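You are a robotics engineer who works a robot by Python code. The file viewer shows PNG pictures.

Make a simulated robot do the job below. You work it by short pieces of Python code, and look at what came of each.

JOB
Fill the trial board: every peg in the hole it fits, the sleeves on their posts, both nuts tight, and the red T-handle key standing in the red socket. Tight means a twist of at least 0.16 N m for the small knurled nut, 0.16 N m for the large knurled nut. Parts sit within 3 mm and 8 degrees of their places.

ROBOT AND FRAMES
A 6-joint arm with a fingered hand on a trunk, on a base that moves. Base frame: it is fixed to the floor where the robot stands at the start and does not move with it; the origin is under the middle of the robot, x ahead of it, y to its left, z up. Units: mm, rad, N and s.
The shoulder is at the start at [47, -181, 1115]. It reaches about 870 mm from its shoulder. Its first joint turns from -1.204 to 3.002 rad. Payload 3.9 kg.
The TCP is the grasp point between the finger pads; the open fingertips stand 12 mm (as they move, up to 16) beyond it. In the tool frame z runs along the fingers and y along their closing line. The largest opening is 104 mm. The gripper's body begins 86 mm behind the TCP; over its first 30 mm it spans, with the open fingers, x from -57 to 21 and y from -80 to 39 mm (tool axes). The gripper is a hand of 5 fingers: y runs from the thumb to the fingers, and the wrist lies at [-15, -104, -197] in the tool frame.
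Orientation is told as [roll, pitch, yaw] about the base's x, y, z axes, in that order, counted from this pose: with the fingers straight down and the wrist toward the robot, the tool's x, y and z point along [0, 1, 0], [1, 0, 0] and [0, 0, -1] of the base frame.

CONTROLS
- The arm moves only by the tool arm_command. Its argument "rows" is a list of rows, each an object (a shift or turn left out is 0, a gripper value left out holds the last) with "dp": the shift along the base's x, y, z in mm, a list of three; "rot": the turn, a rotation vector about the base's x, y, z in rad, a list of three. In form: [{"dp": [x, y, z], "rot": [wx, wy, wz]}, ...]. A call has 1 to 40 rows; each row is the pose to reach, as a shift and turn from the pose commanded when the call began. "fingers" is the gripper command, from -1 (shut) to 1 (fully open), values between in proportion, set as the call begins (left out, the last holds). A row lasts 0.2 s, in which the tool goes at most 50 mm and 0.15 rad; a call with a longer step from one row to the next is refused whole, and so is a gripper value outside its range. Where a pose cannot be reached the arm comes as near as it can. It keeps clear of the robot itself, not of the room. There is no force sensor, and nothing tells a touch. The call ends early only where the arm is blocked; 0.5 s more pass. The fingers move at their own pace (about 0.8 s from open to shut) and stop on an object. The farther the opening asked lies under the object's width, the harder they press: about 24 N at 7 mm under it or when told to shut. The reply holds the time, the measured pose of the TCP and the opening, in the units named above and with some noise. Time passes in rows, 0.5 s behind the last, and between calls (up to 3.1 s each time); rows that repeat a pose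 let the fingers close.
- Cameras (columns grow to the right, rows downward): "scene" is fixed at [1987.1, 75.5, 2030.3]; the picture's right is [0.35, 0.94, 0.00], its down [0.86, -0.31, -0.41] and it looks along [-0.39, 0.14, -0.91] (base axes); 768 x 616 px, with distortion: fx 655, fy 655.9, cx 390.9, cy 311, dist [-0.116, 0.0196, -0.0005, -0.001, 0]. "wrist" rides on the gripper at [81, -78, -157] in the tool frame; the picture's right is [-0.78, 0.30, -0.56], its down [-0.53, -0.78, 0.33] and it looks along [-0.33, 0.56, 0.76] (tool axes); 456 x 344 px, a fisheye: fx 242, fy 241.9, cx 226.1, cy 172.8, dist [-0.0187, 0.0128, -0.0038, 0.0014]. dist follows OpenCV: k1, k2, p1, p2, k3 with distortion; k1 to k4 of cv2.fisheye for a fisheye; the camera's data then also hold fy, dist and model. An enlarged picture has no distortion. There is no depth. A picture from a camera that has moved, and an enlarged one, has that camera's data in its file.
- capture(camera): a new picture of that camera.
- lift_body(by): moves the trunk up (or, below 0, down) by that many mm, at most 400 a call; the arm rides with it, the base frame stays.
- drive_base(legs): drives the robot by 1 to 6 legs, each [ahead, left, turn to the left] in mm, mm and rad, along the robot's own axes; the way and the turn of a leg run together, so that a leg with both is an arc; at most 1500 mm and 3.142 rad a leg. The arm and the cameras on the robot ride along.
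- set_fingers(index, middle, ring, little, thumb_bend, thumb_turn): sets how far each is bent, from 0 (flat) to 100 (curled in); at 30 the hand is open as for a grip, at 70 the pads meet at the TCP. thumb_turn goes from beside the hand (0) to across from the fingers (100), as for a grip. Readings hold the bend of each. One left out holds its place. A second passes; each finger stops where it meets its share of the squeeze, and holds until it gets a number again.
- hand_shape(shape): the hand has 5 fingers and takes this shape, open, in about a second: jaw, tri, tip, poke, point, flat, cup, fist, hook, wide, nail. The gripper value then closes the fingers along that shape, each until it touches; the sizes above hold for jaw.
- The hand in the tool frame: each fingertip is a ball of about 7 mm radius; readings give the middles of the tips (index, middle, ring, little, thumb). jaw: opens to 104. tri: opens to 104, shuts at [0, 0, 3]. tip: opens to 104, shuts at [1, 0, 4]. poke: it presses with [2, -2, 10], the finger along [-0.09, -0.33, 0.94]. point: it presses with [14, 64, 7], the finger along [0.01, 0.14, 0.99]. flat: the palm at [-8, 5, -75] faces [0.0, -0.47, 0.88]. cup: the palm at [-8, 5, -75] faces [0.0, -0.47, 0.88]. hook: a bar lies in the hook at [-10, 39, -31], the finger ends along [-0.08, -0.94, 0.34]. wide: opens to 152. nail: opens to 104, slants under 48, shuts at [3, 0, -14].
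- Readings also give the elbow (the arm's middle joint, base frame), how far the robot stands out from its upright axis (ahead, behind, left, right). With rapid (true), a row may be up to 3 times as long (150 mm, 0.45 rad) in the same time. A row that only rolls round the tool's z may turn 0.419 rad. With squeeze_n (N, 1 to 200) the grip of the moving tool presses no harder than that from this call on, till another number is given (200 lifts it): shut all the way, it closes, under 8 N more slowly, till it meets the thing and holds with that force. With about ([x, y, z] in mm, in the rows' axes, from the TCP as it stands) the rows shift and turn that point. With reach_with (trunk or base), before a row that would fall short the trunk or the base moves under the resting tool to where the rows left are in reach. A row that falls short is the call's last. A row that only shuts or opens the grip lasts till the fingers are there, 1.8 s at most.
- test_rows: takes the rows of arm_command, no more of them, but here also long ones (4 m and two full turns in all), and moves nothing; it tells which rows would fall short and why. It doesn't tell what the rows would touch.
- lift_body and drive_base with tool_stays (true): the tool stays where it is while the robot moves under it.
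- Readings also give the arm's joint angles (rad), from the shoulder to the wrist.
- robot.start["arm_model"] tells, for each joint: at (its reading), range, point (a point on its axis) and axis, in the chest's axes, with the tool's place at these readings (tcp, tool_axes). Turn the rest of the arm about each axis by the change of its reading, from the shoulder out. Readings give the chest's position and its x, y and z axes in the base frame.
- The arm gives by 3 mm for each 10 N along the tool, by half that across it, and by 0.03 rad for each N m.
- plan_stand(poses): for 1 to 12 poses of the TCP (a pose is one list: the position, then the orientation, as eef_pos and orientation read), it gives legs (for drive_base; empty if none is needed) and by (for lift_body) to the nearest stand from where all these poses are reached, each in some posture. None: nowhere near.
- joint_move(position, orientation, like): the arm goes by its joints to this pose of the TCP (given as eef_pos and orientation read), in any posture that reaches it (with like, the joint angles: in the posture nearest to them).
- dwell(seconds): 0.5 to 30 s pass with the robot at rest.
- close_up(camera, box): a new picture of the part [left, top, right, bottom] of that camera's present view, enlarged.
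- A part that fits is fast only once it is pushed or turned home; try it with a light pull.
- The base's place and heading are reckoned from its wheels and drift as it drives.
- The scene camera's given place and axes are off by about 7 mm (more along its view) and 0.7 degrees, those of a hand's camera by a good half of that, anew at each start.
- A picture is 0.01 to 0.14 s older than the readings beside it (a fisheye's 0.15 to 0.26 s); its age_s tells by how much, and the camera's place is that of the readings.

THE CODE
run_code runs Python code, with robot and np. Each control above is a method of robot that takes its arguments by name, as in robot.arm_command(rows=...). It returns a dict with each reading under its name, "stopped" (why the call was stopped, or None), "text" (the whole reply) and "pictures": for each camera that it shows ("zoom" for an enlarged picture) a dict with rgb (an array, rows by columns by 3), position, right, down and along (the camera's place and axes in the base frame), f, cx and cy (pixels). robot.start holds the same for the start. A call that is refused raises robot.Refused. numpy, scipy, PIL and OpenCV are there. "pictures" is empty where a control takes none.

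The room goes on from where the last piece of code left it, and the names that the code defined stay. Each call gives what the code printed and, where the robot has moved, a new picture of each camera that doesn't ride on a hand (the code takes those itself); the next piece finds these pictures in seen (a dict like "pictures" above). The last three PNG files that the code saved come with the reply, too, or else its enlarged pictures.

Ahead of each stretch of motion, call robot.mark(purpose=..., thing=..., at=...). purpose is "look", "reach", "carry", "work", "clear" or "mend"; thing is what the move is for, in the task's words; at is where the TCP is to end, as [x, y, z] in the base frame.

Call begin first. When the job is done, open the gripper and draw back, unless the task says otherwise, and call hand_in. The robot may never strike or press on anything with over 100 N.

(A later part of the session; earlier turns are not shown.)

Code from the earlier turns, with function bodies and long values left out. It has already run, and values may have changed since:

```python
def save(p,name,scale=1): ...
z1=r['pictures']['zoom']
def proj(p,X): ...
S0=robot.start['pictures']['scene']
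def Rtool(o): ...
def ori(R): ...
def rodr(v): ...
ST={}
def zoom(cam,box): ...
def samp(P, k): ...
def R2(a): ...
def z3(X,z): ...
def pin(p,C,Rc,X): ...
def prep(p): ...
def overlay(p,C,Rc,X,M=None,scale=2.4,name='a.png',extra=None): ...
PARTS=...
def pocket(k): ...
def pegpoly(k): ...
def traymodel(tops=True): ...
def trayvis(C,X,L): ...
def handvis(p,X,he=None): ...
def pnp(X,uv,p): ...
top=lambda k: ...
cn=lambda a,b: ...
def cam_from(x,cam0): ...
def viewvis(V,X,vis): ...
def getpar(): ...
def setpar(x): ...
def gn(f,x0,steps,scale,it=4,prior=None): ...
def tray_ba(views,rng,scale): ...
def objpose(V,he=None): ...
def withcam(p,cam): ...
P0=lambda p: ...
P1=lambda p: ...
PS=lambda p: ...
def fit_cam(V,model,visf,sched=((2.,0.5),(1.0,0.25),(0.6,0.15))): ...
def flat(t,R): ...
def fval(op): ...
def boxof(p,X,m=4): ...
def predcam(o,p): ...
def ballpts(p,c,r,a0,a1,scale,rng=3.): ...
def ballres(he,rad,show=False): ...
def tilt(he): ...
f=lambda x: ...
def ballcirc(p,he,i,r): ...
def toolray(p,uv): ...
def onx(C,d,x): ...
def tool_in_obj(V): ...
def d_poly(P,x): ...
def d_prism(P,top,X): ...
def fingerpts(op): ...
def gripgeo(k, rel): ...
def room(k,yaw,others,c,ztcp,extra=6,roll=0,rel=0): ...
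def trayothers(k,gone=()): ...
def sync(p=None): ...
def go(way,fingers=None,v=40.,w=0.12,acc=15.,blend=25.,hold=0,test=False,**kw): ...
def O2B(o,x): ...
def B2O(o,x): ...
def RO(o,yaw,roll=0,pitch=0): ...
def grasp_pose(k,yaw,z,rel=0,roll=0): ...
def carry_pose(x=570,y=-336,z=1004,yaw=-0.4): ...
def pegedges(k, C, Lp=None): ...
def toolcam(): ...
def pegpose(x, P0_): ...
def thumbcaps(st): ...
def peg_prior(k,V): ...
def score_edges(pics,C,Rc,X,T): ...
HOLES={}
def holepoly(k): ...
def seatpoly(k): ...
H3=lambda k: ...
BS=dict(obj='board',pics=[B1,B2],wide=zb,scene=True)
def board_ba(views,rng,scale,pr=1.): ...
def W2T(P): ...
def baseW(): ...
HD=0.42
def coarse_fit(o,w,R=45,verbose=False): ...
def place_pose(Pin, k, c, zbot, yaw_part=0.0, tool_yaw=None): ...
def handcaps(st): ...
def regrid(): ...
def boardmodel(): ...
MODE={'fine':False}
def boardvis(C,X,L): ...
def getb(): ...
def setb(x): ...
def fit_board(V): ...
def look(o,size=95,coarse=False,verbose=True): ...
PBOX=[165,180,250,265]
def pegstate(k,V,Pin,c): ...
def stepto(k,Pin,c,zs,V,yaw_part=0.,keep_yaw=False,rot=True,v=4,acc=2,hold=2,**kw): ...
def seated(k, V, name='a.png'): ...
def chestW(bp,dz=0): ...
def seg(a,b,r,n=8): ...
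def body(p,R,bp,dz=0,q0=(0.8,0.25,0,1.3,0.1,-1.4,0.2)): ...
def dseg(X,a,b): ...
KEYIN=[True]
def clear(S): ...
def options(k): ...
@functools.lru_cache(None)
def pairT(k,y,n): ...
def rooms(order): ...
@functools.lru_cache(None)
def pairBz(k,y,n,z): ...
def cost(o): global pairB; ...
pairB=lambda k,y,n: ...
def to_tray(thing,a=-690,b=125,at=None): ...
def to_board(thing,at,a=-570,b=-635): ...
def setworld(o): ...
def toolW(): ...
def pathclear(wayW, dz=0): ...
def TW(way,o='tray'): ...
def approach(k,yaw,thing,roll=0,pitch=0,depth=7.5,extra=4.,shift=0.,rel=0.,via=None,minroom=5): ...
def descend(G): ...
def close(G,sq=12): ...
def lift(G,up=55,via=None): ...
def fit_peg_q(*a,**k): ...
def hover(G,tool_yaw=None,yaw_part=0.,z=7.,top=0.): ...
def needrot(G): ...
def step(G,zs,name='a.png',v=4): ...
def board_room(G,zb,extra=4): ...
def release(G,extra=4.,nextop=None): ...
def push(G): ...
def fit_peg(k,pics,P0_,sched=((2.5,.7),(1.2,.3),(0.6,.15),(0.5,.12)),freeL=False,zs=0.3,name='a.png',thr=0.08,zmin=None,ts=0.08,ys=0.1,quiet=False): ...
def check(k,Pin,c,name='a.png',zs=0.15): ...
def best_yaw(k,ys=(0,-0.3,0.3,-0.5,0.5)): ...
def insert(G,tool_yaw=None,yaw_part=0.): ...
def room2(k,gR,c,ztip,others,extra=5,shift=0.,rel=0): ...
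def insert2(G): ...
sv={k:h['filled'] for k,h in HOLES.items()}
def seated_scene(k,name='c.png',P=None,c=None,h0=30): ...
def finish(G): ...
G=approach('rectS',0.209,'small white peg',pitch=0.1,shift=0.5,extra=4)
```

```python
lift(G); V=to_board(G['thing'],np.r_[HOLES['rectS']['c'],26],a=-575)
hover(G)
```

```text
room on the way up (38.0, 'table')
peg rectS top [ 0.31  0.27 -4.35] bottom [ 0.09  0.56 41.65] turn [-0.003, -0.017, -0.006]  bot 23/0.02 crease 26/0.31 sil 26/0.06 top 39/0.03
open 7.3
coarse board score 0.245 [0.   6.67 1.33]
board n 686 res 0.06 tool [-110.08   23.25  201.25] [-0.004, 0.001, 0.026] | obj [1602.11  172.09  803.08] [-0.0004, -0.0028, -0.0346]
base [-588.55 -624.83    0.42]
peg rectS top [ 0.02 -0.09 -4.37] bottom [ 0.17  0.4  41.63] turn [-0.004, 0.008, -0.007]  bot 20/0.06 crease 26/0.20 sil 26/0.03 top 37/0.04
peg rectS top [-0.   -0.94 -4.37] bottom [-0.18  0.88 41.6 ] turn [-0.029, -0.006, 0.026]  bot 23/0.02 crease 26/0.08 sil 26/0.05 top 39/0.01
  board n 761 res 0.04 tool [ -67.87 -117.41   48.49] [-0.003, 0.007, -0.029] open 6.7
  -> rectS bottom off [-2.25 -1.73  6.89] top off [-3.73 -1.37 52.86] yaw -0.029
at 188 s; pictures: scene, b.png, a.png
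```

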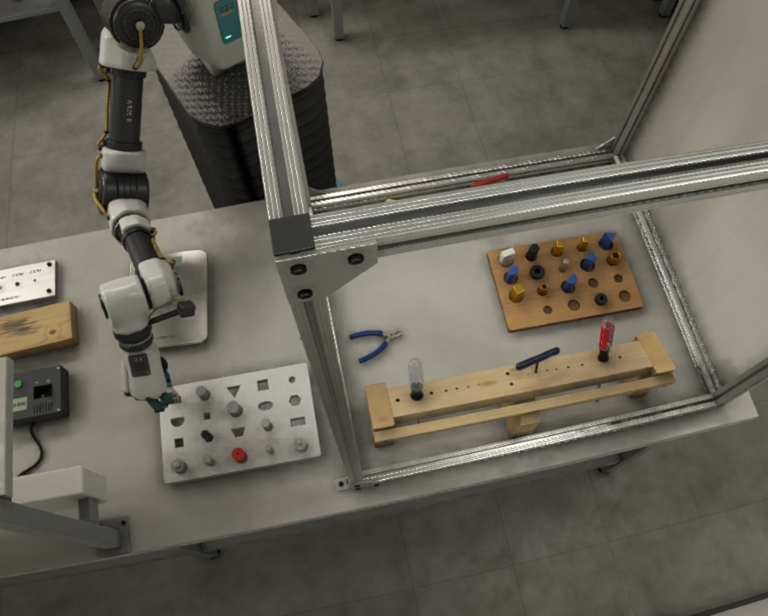

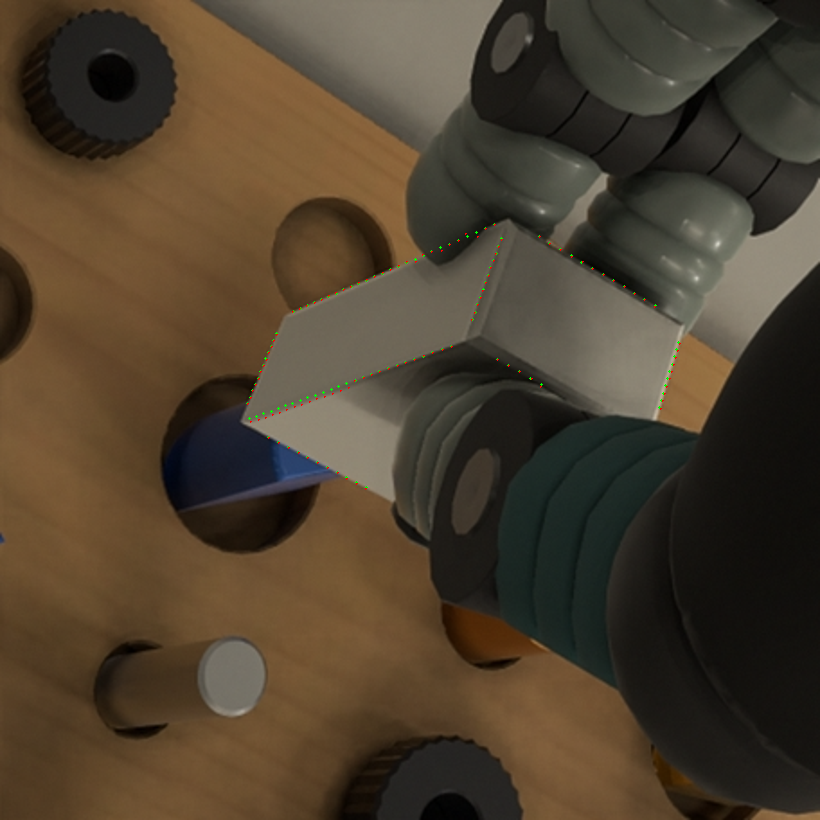

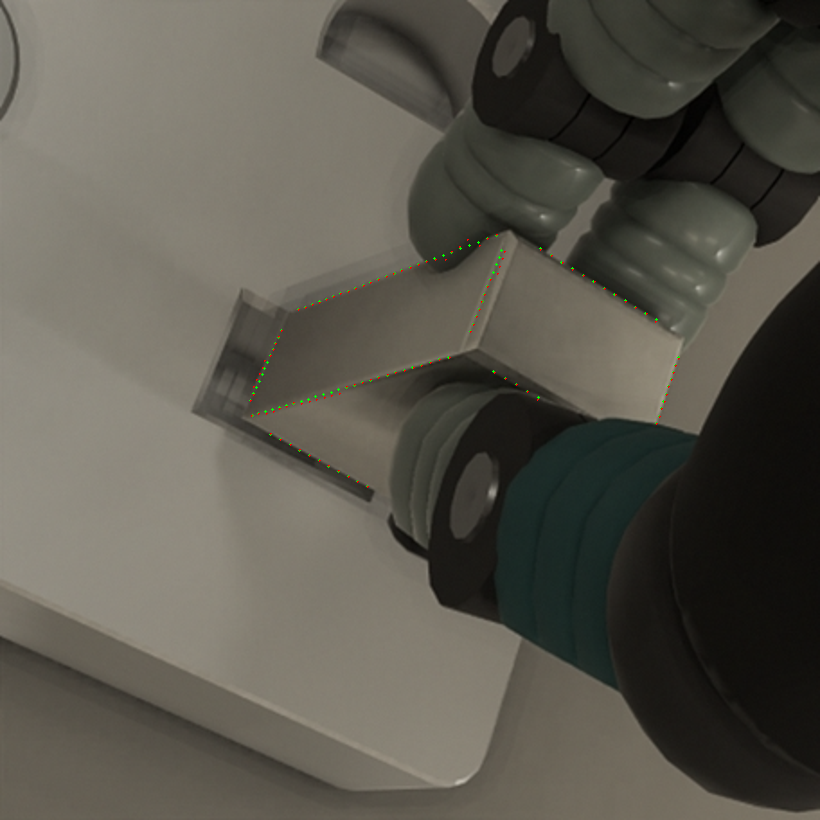

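```python
if insert2(G): ok=finish(G); print(ok)
```

```text
peg rectS top [-1.01 -0.64 -4.37] bottom [-1.19  1.15 41.6 ] turn [0.001, -0.001, -0.021]  crease 24/0.17 sil 23/0.13 top 26/0.02
  board n 766 res 0.04 tool [ -63.89 -115.04   39.95] [0.003, 0.041, 0.004] open 7.0
  -> rectS bottom off [ 0.6  -0.13 -1.66] top off [ 0.7  -0.07 44.34] yaw 0.025
push to -17.0 (np.float64(34.471559397816726), 'r20')
peg rectS top [-0.8  -0.61 -4.36] bottom [-0.93  1.21 41.6 ] turn [-0.001, 0.002, 0.019]  crease 15/0.10 sil 14/0.16 top 34/0.11
  board n 685 res 0.04 tool [ -64.73 -114.91   25.08] [0.004, 0.041, -0.022] open 7.1
  -> rectS bottom off [ -0.18   0.32 -16.54] top off [-0.13  0.28 29.46] yaw -0.020
open 15.7 [  9.2  16.7   3.4  -7.6  15.5   4.3   0.  -17.    2.9]
board n 761 res 0.07 tool [-112.71   23.04  201.14] [-0.002, -0.004, 0.02] | obj [1601.31  171.79  803.66] [-0.0003, 0.0036, -0.0346]
scene: top of rectS at 32.0 score 0.20
False
at 195 s; pictures: scene, a.png, b.png, c.png
```

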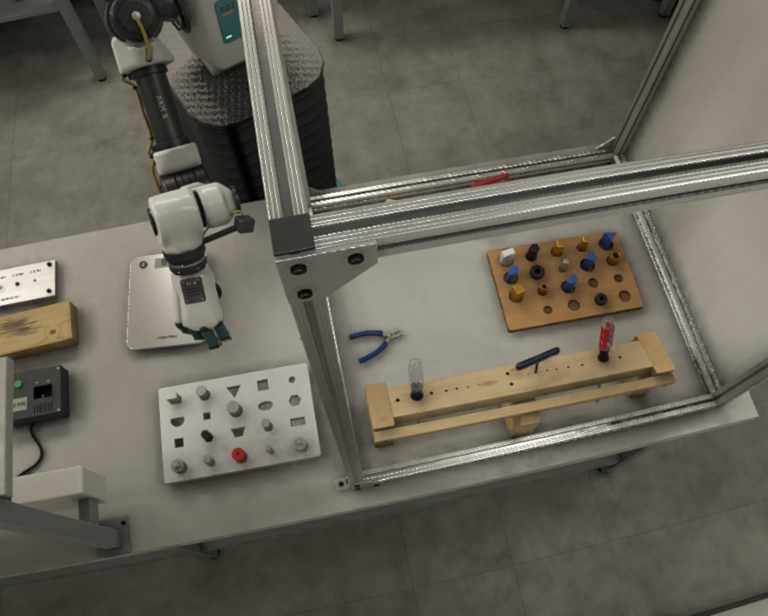

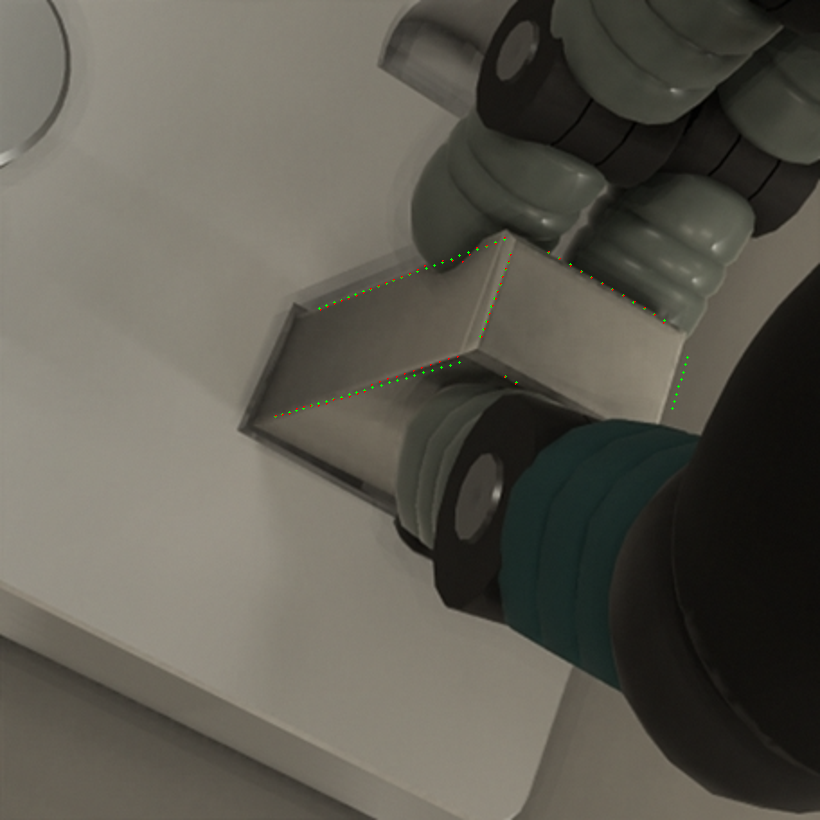

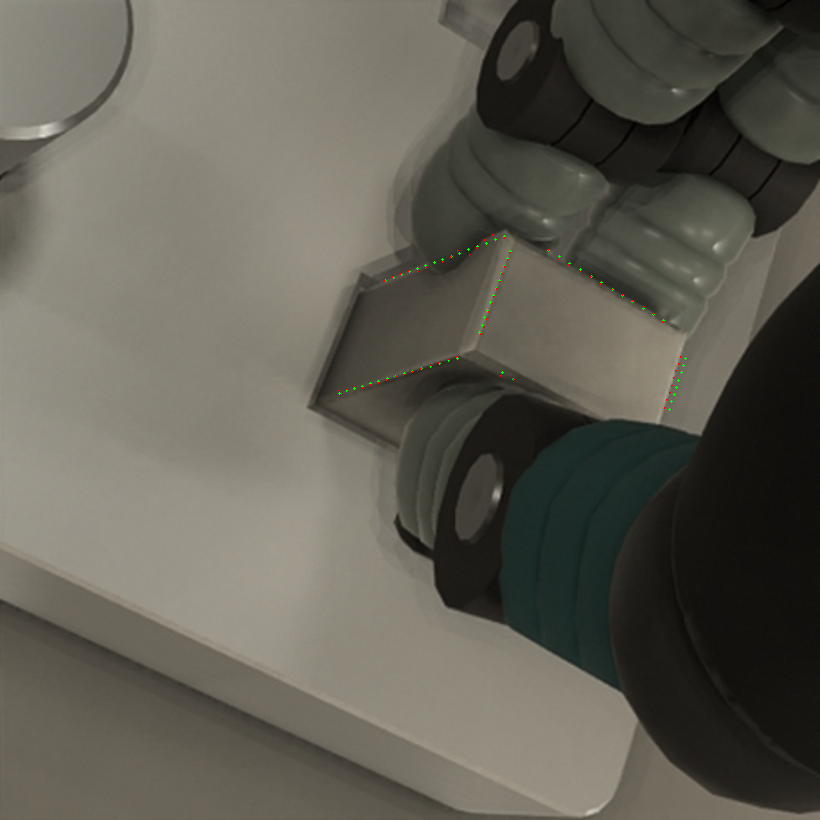

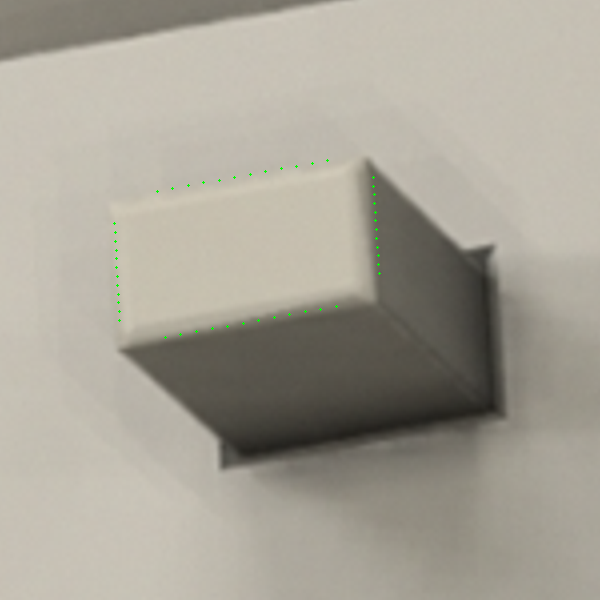

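```python
_pe=pegedges
DROP={'near':False}
def pegedges(k,C,Lp=None):
    X,T,L=_pe(k,C,Lp)
    if DROP['near'] and PARTS[k]['kind'] not in('round',):
        n=np.c_[T[:,1],-T[:,0]]; d=C[:2]-X[:,:2]; fr=(d*n).sum(1)/np.linalg.norm(d,axis=1)>0.35
        ok=~((L=='top')&fr); return X[ok],T[ok],L[ok]
    return X,T,L
def check(k,Pin,c,name='a.png',zs=0.15):
    V=look('board',verbose=False); a=zoom('wrist',PBOX); V['peg']=a
    t,R=V['tool']; topz=(t+R@Pin[0])[2]; near=topz<PARTS[k]['len']+3.5 and k in HOLES
    DROP['near']=near
    P,_=fit_peg(k,[a],Pin,sched=((1.2,.4),(0.8,.25),(0.6,.15),(0.4,.1)),name=name,zs=zs,zmin=max(-topz+4,-PARTS[k]['len']+4) if near else None,ts=0.006 if near else 0.05,ys=0.02 if near else 0.1)
    DROP['near']=False
    print('  board n',V['n'],'res %.2f'%V['res'],'tool',t,ori(R).round(3).tolist(),'open',ST['opening']); s=pegstate(k,V,P,c)
    return V,P,s
def finish(G):
    V=release(G); h=seated_scene(G['k']); return 27.5<h<32.6
PARTS['D']['off']=R2(PARTS['D']['yaw'])@[1.95,0.05]
V=to_tray('half-round blue peg',a=-690,at=np.r_[pocket('D'),34])
G=approach('D',0.645,'half-round blue peg'); descend(G); close(G)
```

```text
coarse tray score 0.236 [  0.   -11.33   6.67]
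tray n 980 res 0.17 tool [-20.43  46.12 209.49] [0.003, -0.002, 0.016] | obj [1434.3   904.    795.77] [-0.0026, 0.0, -0.0378]
base [-677.74  121.4     0.42]
room (5.0, 'key') 
tray n 935 res 0.17 tool [22.07  0.38 55.5 ] [0.001, 0.003, 0.643] | obj [1434.76  903.39  794.32] [-0.0014, -0.0015, -0.0372]
tray n 893 res 0.16 tool [22.55  1.08 35.04] [-0.0, 0.003, 0.642] | obj [1435.6   904.25  794.5 ] [-0.0027, -0.0018, -0.0381]
want [22.87  1.27 34.  ] tips [  8.8  16.9   4.   -8.5  16.9   4.   -0.8 -18.4   3. ]
tray n 867 res 0.17 tool [23.15  1.79 33.54] [0.0, -0.009, 0.651] | obj [1434.83  903.79  794.97] [0.0005, -0.0008, -0.0374]
open 6.8 tips [  8.9  11.7   3.2  -9.6  13.1   3.6  -0.3 -12.5   3.1]
peg D top [-0.52  1.1  -4.47] bottom [-0.3   1.22 41.53] turn [-0.011, 0.005, 0.004]  crease 20/0.03 sil 20/0.02 top 34/0.05
at 210 s; pictures: scene, a.png
```

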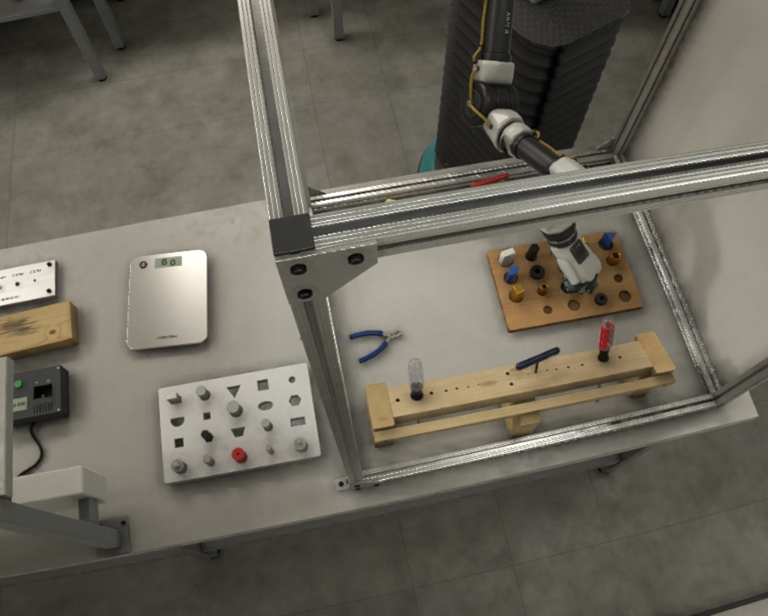

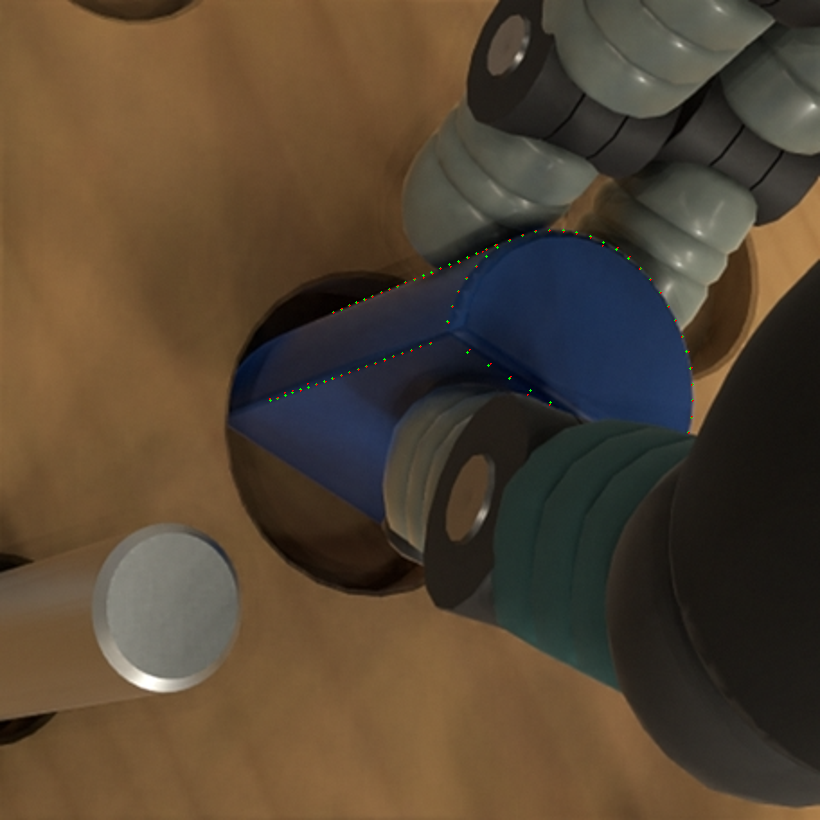

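```python
def keycheck(save_=None):
    p=zoom('scene',[420,130,560,240]); m=lambda q:(q['rgb'][...,0].astype(int)>1.8*q['rgb'][...,1])&(q['rgb'][...,0]>70)
    a,b=m(z1),m(p); print('key: red px',a.sum(),b.sum(),'shared',(a&b).sum())
    if save_: save(p,save_)
keycheck()
lift(G); V=to_board(G['thing'],np.r_[HOLES['D']['c'],26],a=-570); keycheck()
hover(G)
if insert2(G): ok=finish(G); print(ok)
```

```text
key: red px 6605 6662 shared 6583
room on the way up (10.0, 'key')
peg D top [-0.75  1.3  -4.47] bottom [-0.82  0.84 41.53] turn [0.013, -0.006, 0.012]  bot 15/0.08 crease 26/0.03 sil 26/0.07 top 34/0.06
open 6.2
coarse board score 0.228 [ 0.   14.   -8.67]
board n 687 res 0.06 tool [-104.02    3.04  198.47] [-0.001, 0.002, 0.005] | obj [1604.83  169.75  805.29] [-0.0031, 0.0002, -0.0386]
base [-578.32 -635.56    0.41]
key: red px 6605 6593 shared 6582
peg D top [-1.65  0.82 -4.47] bottom [-0.05  0.09 41.5 ] turn [0.006, 0.036, -0.013]  bot 16/0.09 crease 26/0.16 sil 26/0.09 top 34/0.04
peg D top [-1.16  0.59 -4.47] bottom [-0.4   1.38 41.51] turn [-0.034, -0.018, -0.014]  bot 16/0.06 crease 26/0.03 sil 26/0.02 top 30/0.04
  board n 617 res 0.04 tool [ -23.91 -114.82   49.51] [-0.039, -0.012, 0.006] open 8.1
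  -> D bottom off [-1.99 -0.82  8.06] top off [-3.32  0.2  54.03] yaw 0.012
peg D top [-1.13  0.58 -4.47] bottom [-0.36  1.43 41.51] turn [-0.001, 0.0, 0.01]  crease 25/0.01 sil 25/0.03 top 23/0.02
  board n 589 res 0.04 tool [ -20.2  -115.43   41.32] [-0.015, 0.009, -0.006] open 8.1
  -> D bottom off [ 0.89 -0.4  -0.2 ] top off [ 0.46 -0.5  45.8 ] yaw -0.010
push to -15.0 (np.float64(2.9817003390843375), 'rectS')
peg D top [-1.39  0.75 -4.47] bottom [-0.74  1.45 41.52] turn [0.003, -0.003, -0.01]  crease 16/0.04 sil 16/0.07 top 23/0.05
  board n 535 res 0.04 tool [ -20.61 -114.83   27.32] [-0.015, 0.011, -0.004] open 8.1
  -> D bottom off [  0.44  -0.18 -14.19] top off [ 0.24 -0.16 31.81] yaw 0.002
open 21.5 [  9.1  15.5   4.1  -9.3  17.    4.5   0.6 -17.6   2.2]
board n 781 res 0.06 tool [-105.73    4.9   200.21] [-0.004, 0.0, 0.002] | obj [1604.32  170.55  802.68] [-0.0021, 0.0043, -0.0375]
scene: top of D at 28.5 score 0.36
True
at 232 s; pictures: scene, a.png, b.png, c.png
```

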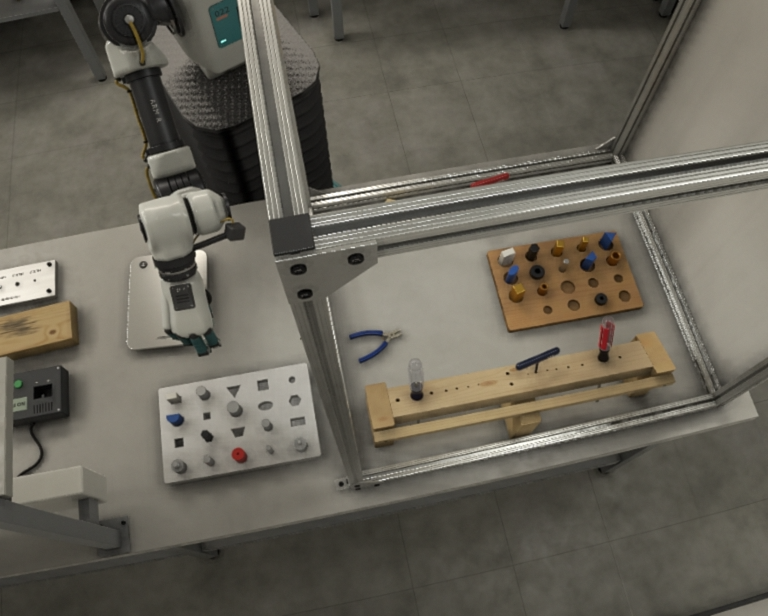

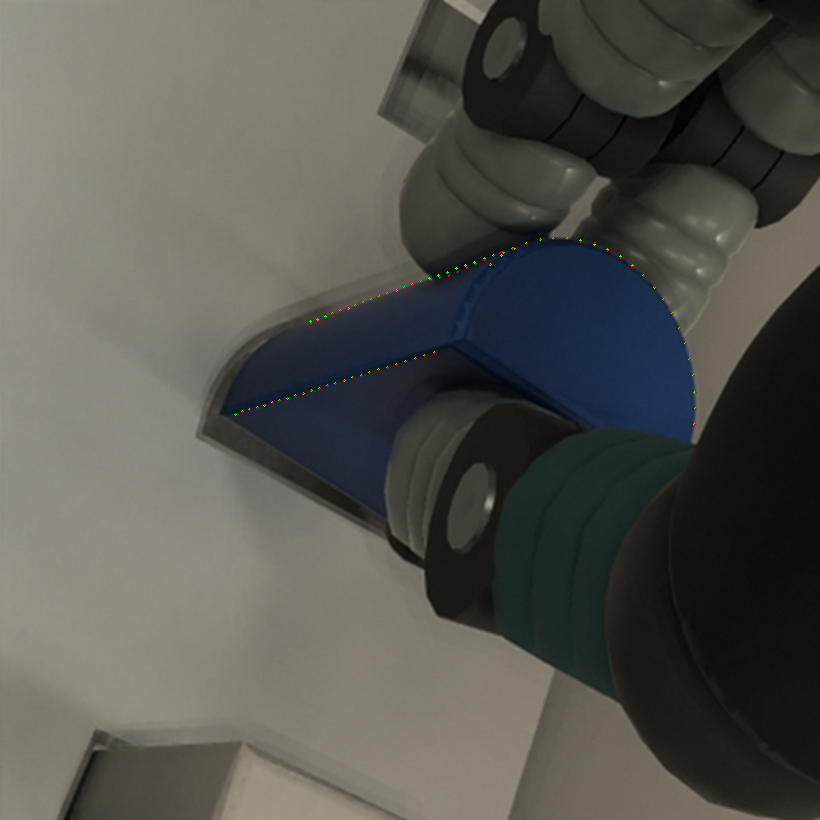

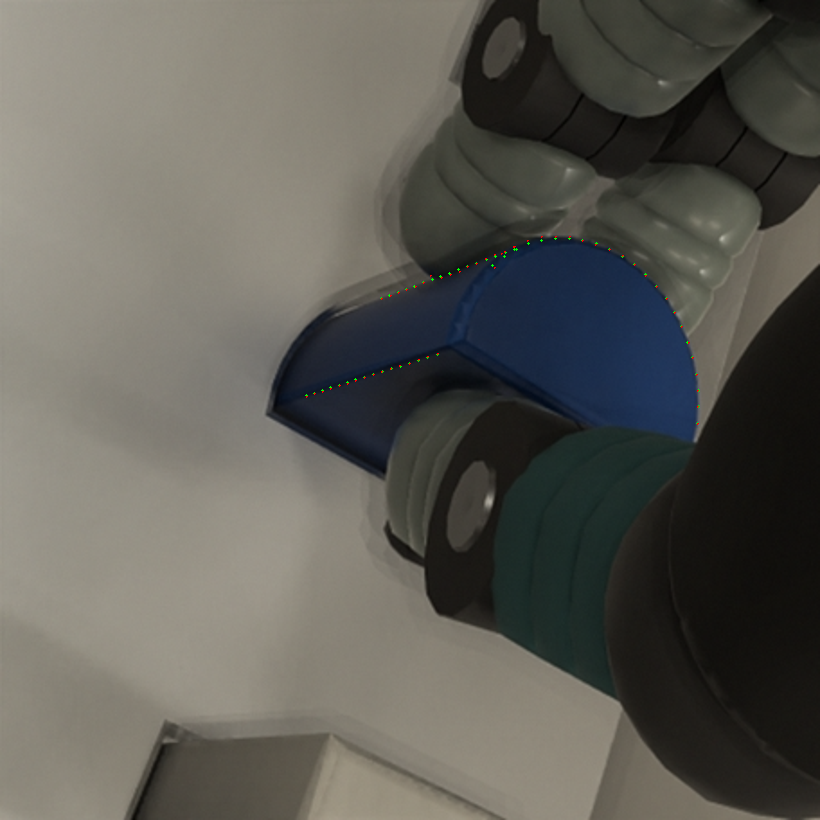

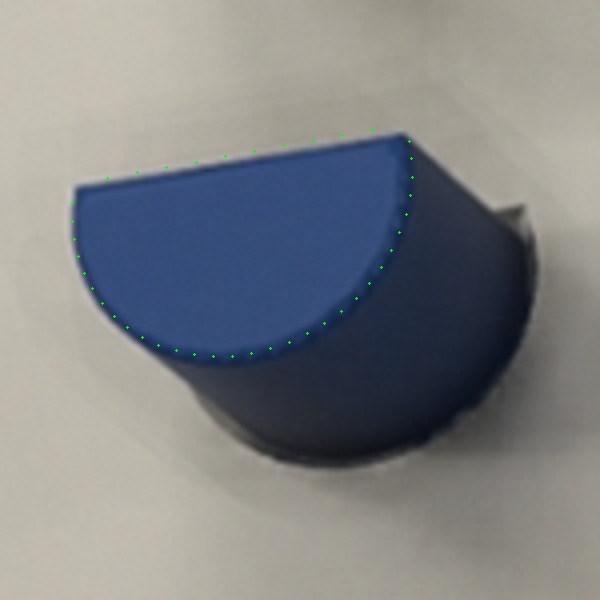

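```python
def grip_of(k,yaw,roll=0,pitch=0,depth=7.5):
    q=PARTS[k]; op,cy=gripgeo(k,0); gR=Rtool([0,0,yaw])@rodr([0,roll,0])@rodr([pitch,0,0])
    return np.r_[pocket(k)+q['off'],q['top']-depth]-gR@np.array([0,cy,3.5]),gR
def clear2(S):
    X,r=S[:,:3],S[:,3]; d={}
    if KEYIN[0]: d['key']=min((dseg(X,(-166,-180,150),(-178,-102,150))-8-r).min(),(dseg(X,(-171,-140,0),(-171,-140,150))-2-r).min())
    d['panel']=np.where(X[:,0]>-340,241-X[:,1]-r,999).min()
    d['posts']=min((dseg(X,(a,b,-16),(a,b,900))-21-r).min() for a,b in ((-300,225),(-285,-520),(336,-513)))
    k=min(d,key=d.get); return round(float(d[k]),0),k
def stand_room(k,yaw,a,b,dz,roll=0,pitch=0,h=HD):
    gp,gR=grip_of(k,yaw,roll,pitch); w=(999,''); 
    for da,db,z in ((15,-15,0),(-15,15,0),(15,-15,60)):
        S,q,e=body(gp+[0,0,z],gR,(a+da,b+db,h),dz); w=min(w,clear2(S))
        if e>1 or q[3]<0.45: return (-99,'ik')
    return w
for k,y,roll in (('trap',.629,0),('r12',-.6,0),('sq20',-1.33,0),('sq20',.239,0),('ell',.648,0),('tri',-.239,0.2),('sq12',-.24,0),('sq16',-.29,0),('hex20',-.24,0),('rectL',.186,0)):
    out=[]
    for dz in (0,60):
        out.append(sorted([(stand_room(k,y,a,b,dz,roll),a,b) for a in (-660,-690,-720,-750,-780) for b in (85,125,165)],reverse=True)[:2])
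    print(k,y,out)
```

```text
trap 0.629 [[((68.0, 'key'), -780, 165), ((65.0, 'key'), -780, 125)], [((76.0, 'key'), -750, 165), ((73.0, 'key'), -750, 125)]]
r12 -0.6 [[((90.0, 'panel'), -690, 165), ((90.0, 'panel'), -690, 125)], [((90.0, 'panel'), -660, 165), ((90.0, 'panel'), -660, 125)]]
sq20 -1.33 [[((45.0, 'key'), -690, 165), ((39.0, 'key'), -690, 125)], [((58.0, 'key'), -660, 165), ((52.0, 'key'), -660, 125)]]
sq20 0.239 [[((14.0, 'key'), -750, 125), ((11.0, 'key'), -720, 165)], [((27.0, 'key'), -720, 125), ((24.0, 'key'), -720, 85)]]
ell 0.648 [[((26.0, 'key'), -660, 165), ((24.0, 'key'), -750, 165)], [((29.0, 'key'), -660, 165), ((29.0, 'key'), -690, 165)]]
tri -0.239 [[((27.0, 'panel'), -660, 165), ((27.0, 'panel'), -660, 125)], [((27.0, 'panel'), -660, 165), ((27.0, 'panel'), -660, 125)]]
sq12 -0.24 [[((49.0, 'panel'), -660, 165), ((49.0, 'panel'), -660, 125)], [((49.0, 'panel'), -660, 165), ((49.0, 'panel'), -660, 125)]]
sq16 -0.29 [[((72.0, 'key'), -660, 165), ((72.0, 'key'), -660, 125)], [((72.0, 'key'), -660, 165), ((72.0, 'key'), -660, 125)]]
hex20 -0.24 [[((25.0, 'key'), -660, 165), ((25.0, 'key'), -660, 125)], [((25.0, 'key'), -660, 165), ((25.0, 'key'), -660, 125)]]
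rectL 0.186 [[((8.0, 'key'), -660, 125), ((8.0, 'key'), -660, 85)], [((8.0, 'key'), -660, 165), ((8.0, 'key'), -660, 125)]]
at 232 s; pictures: none, as the robot has not moved
```

```python
V=to_tray('trapezoid peg',a=-755,at=np.r_[pocket('trap'),34])
G=approach('trap',0.629,'trapezoid peg'); descend(G); close(G)
assert abs(G['P'][0][0])<3 and ST['opening']>3
lift(G); V=to_board(G['thing'],np.r_[HOLES['trap']['c'],26],a=-565)
hover(G)
```

```text
coarse tray score 0.240 [  0.   -11.33   5.33]
tray n 679 res 0.15 tool [-91.01  68.22 209.31] [-0.002, 0.004, 0.024] | obj [1439.78  901.75  793.98] [-0.0029, 0.0012, -0.04]
base [-748.75  134.15    0.43]
room (32.0, 'table') 
tray n 560 res 0.15 tool [-21.43  59.11  55.01] [-0.0, 0.002, 0.631] | obj [1439.43  900.94  794.65] [-0.0015, -0.0016, -0.0392]
tray n 473 res 0.14 tool [-20.74  57.18  33.18] [-0.001, 0.003, 0.63] | obj [1439.83  901.34  794.69] [-0.0005, 0.0004, -0.0417]
want [-21.09  58.47  34.  ] tips [  9.6  17.    3.6  -9.3  17.    4.5   0.6 -17.6   2.2]
tray n 478 res 0.16 tool [-20.73  59.6   33.64] [0.005, -0.004, 0.621] | obj [1438.71  900.1   795.24] [-0.0021, 0.0012, -0.0402]
open 14.4 tips [  8.3   9.4   3.6  -8.7  10.9   3.5  -0.4 -15.1   1.7]
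peg trap top [-0.07 -2.4  -4.36] bottom [ 0.71 -2.66 41.64] turn [0.002, 0.022, 0.093]  crease 20/0.02 sil 19/0.06 top 38/0.03
room on the way up (43.0, 'table')
peg trap top [-0.93 -1.58 -4.34] bottom [-1.75 -1.9  41.65] turn [0.001, -0.036, 0.11]  bot 22/0.01 crease 26/0.02 sil 26/0.08 top 36/0.12
open 10.6
coarse board score 0.240 [ 0.   12.   -8.67]
board n 705 res 0.06 tool [-103.08    8.73  202.22] [-0.005, -0.004, 0.017] | obj [1607.45  167.53  802.54] [-0.0012, 0.0013, -0.0381]
base [-574.3  -632.82    0.41]
peg trap top [-1.04 -0.99 -4.32] bottom [-1.9  -3.13 41.62] turn [0.039, -0.001, 0.018]  bot 24/0.02 crease 26/0.02 sil 26/0.06 top 37/0.09
peg trap top [-1.42 -0.84 -4.31] bottom [-2.22 -3.07 41.63] turn [0.002, 0.001, -0.003]  bot 24/0.03 crease 26/0.01 sil 26/0.03 top 37/0.06
  board n 646 res 0.04 tool [22.98  0.21 46.48] [0.016, -0.048, 0.208] open 11.9
  -> trap bottom off [ 1.33 -1.55  4.73] top off [ 1.32 -1.47 50.73] yaw -0.002
at 262 s; pictures: scene, b.png, a.png
```

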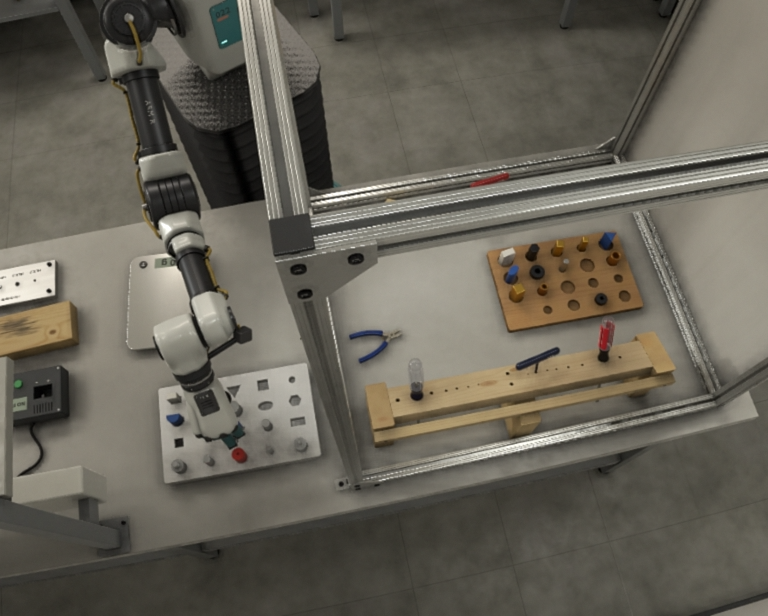

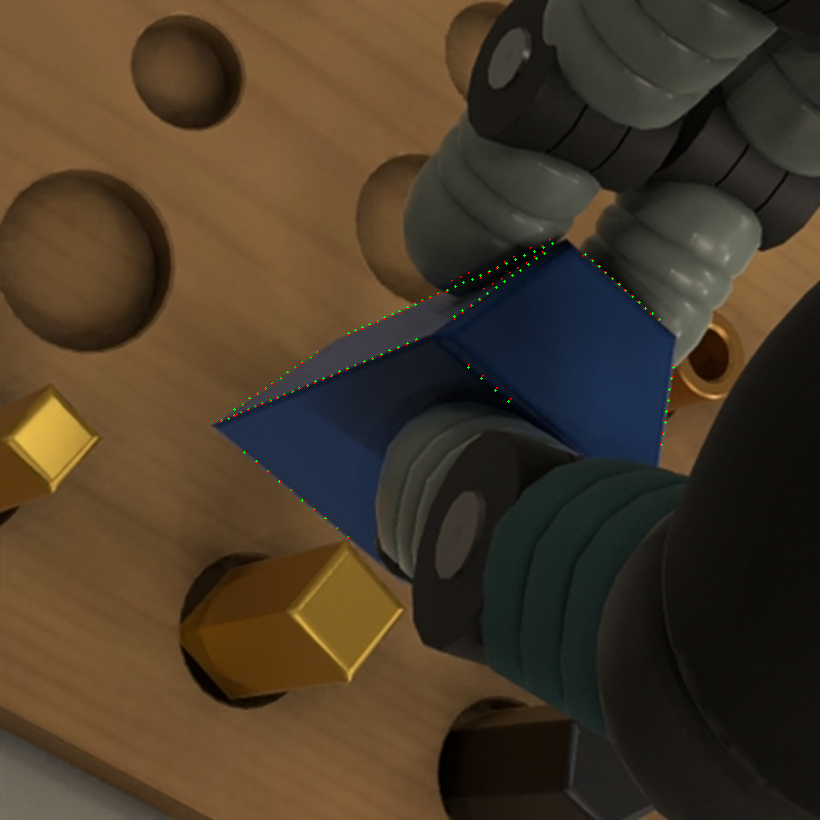

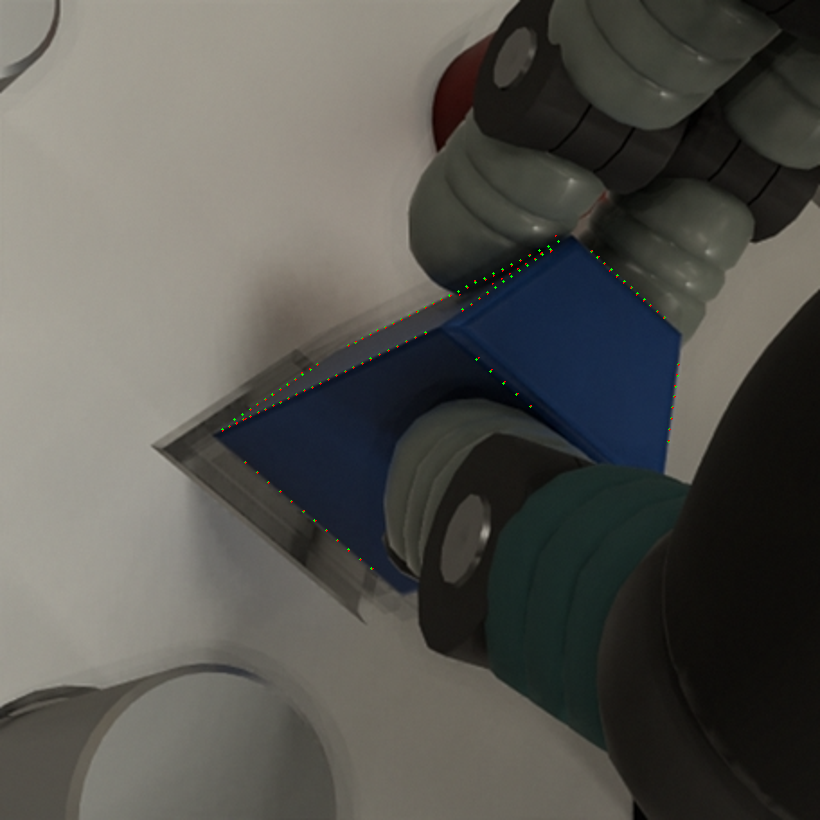

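```python
ok=False
if insert2(G): ok=finish(G); print(ok)
```

```text
peg trap top [-1.43 -0.87 -4.31] bottom [-2.2  -3.08 41.63] turn [-0.0, 0.001, 0.001]  crease 25/0.01 sil 25/0.04 top 32/0.03
  board n 636 res 0.03 tool [21.55  2.22 41.91] [0.015, -0.05, 0.208] open 11.9
  -> trap bottom off [-0.06  0.46  0.15] top off [-0.15  0.53 46.15] yaw -0.004
push to -8.0 (np.float64(-0.005899489786656886), 'key')
peg trap top [-1.4  -0.9  -4.31] bottom [-2.19 -3.12 41.63] turn [0.0, -0.001, -0.001]  crease 20/0.01 sil 20/0.07 top 32/0.03
  board n 619 res 0.04 tool [22.1   1.46 34.59] [0.013, -0.05, 0.208] open 11.7
  -> trap bottom off [ 0.47 -0.37 -7.17] top off [ 0.36 -0.19 38.83] yaw -0.003
open 22.6 [  8.6  16.8   3.6  -8.5  16.9   4.5  -0.2 -17.9   2.4]
board n 724 res 0.07 tool [-100.91    6.88  199.36] [0.006, -0.005, 0.018] | obj [1604.9   167.79  803.34] [-0.001, 0.0048, -0.0384]
scene: top of trap at 28.0 score 0.58
True
at 269 s; pictures: scene, a.png, b.png, c.png
```

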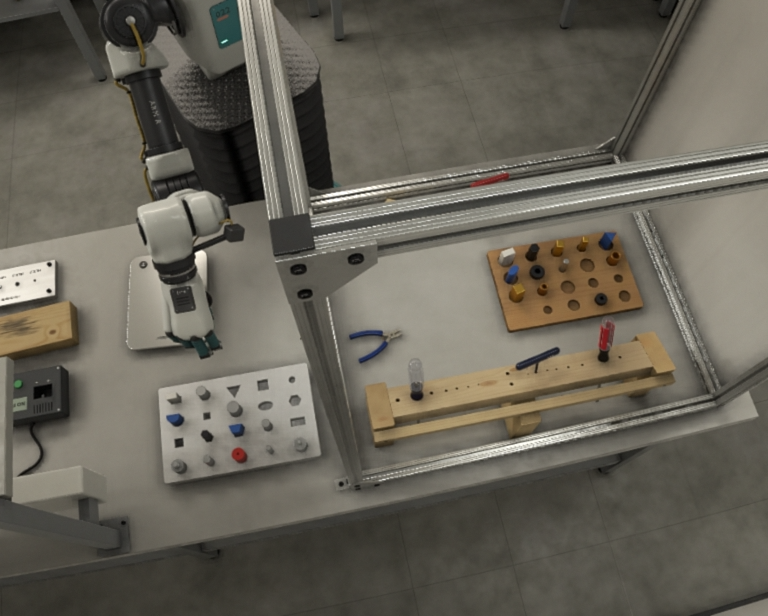

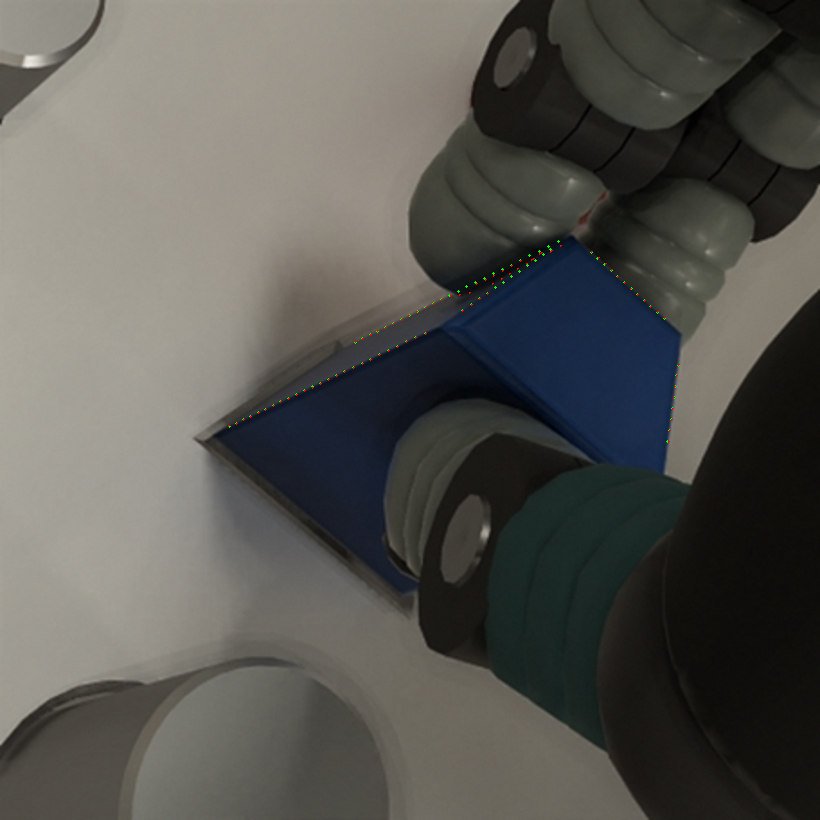

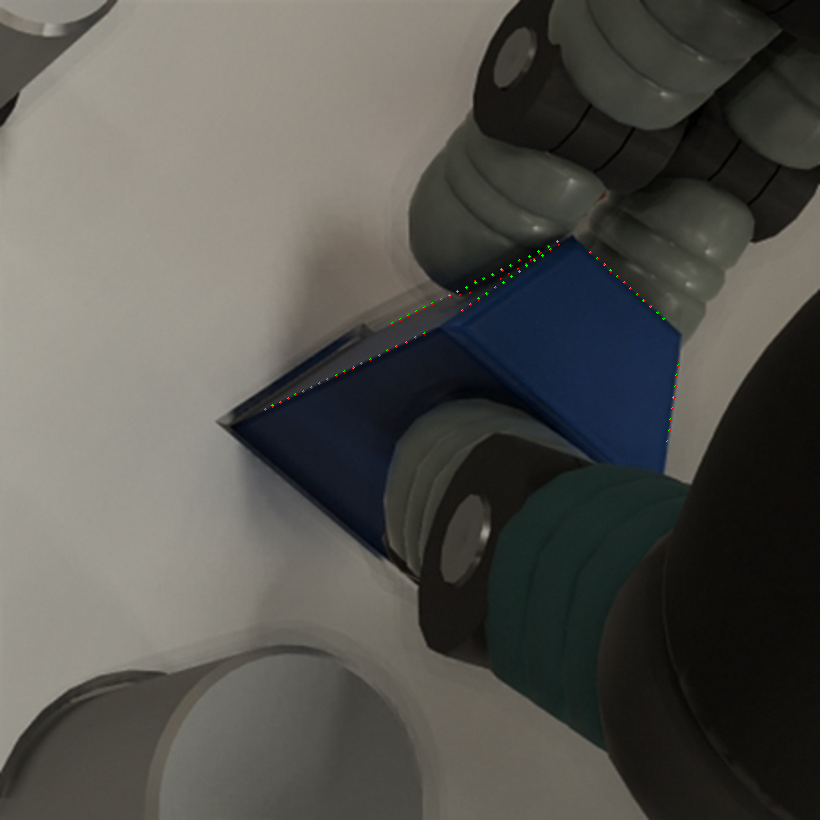

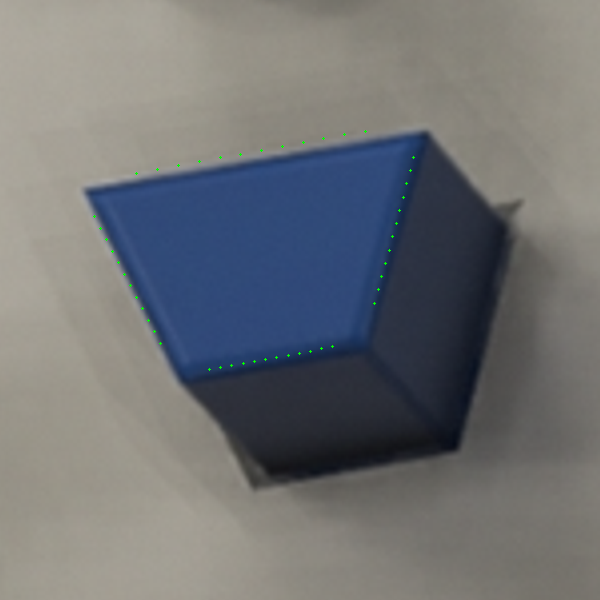

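```python
V=to_tray('12 mm round peg',a=-715,at=np.r_[pocket('r12'),34])
G=approach('r12',-0.65,'12 mm round peg',extra=5); descend(G); close(G,sq=10)
```

```text
coarse tray score 0.241 [ 0.   -4.67  5.33]
tray n 872 res 0.18 tool [-37.17  58.19 208.3 ] [-0.001, -0.0, 0.028] | obj [1446.91  898.89  795.02] [0.0021, 0.0018, -0.0447]
base [-697.18  132.      0.42]
room (32.0, 'table') 
tray n 762 res 0.24 tool [-24.74  -0.82  56.35] [-0.006, 0.005, -0.649] | obj [1448.63  898.84  794.54] [0.0005, -0.0031, -0.0454]
tray n 714 res 0.22 tool [-22.33   1.36  33.03] [-0.001, -0.001, -0.649] | obj [1447.64  898.59  795.44] [0.001, -0.0023, -0.0462]
want [-22.1    0.64  34.  ] tips [  8.7  14.2   4.   -9.8  14.2   3.7   0.2 -15.4   3.5]
tray n 694 res 0.24 tool [-21.48   0.66  34.21] [-0.001, -0.003, -0.649] | obj [1447.15  898.95  794.34] [0.001, -0.0008, -0.0452]
open 3.3 tips [ 8.6  6.6  3.1 -8.1 10.7  4.6  0.6 -9.6  3. ]
peg r12 top [-1.56  2.7  -3.8 ] bottom [ 0.61 -0.23 42.06] turn [0.06, 0.046, 0.0]  sil 16/0.28 top 44/0.03
at 284 s; pictures: scene, a.png
```

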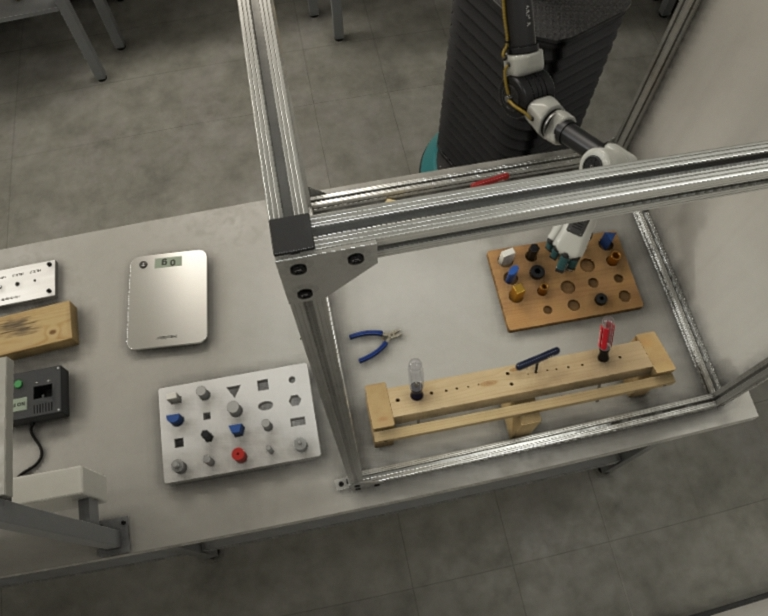

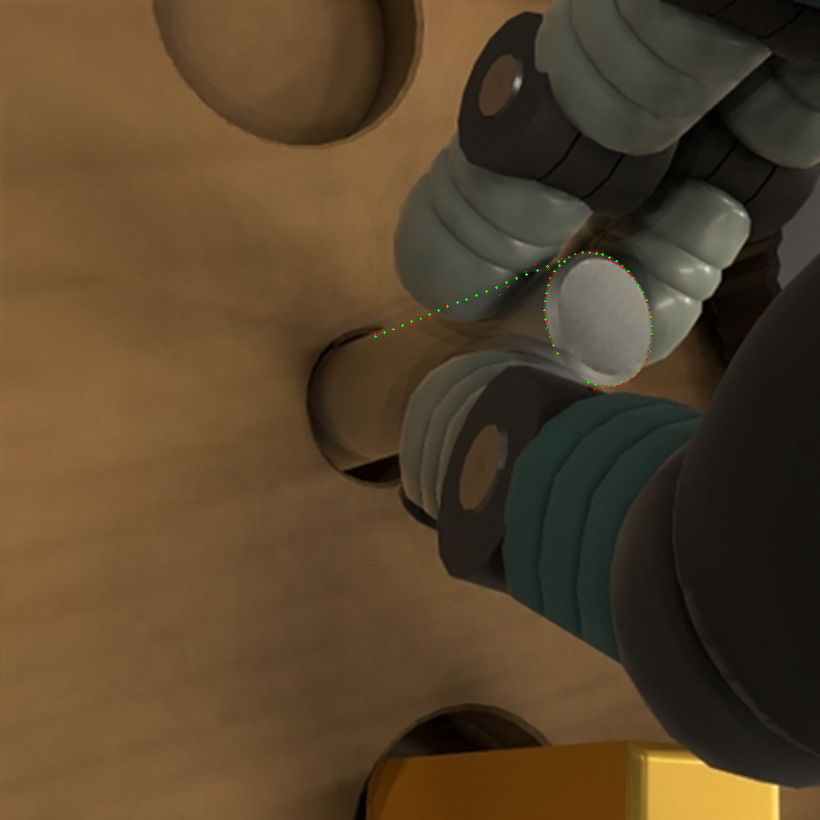

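```python
lift(G); V=to_board(G['thing'],np.r_[HOLES['r12']['c'],26],a=-570)
hover(G,tool_yaw=0.0)
```

```text
room on the way up (43.0, 'table')
peg r12 top [-1.92  3.33 -3.79] bottom [-0.35  1.48 42.14] turn [-0.023, -0.013, -0.0]  bot 22/0.02 sil 26/0.03 top 39/0.03
open 3.3
coarse board score 0.245 [ 0.    6.   -3.33]
board n 660 res 0.06 tool [-101.42   19.64  201.88] [0.007, -0.0, 0.021] | obj [1604.36  169.41  804.23] [-0.003, 0.0002, -0.0426]
base [-575.3  -628.03    0.43]
peg r12 top [-1.48  3.17 -3.79] bottom [-1.11  0.3  42.12] turn [0.022, -0.026, -0.0]  bot 22/0.01 sil 29/0.09 top 48/0.03
peg r12 top [-1.42  3.27 -3.78] bottom [-1.64  0.45 42.13] turn [-0.001, -0.013, -0.0]  bot 20/0.02 sil 27/0.07 top 41/0.03
  board n 168 res 0.09 tool [-67.95 117.62  50.27] [-0.005, -0.055, -0.006] open 3.6
  -> r12 bottom off [-0.15 -0.27  8.24] top off [ 0.15  0.19 54.23] yaw 0.644
at 300 s; pictures: scene, b.png, a.png
```

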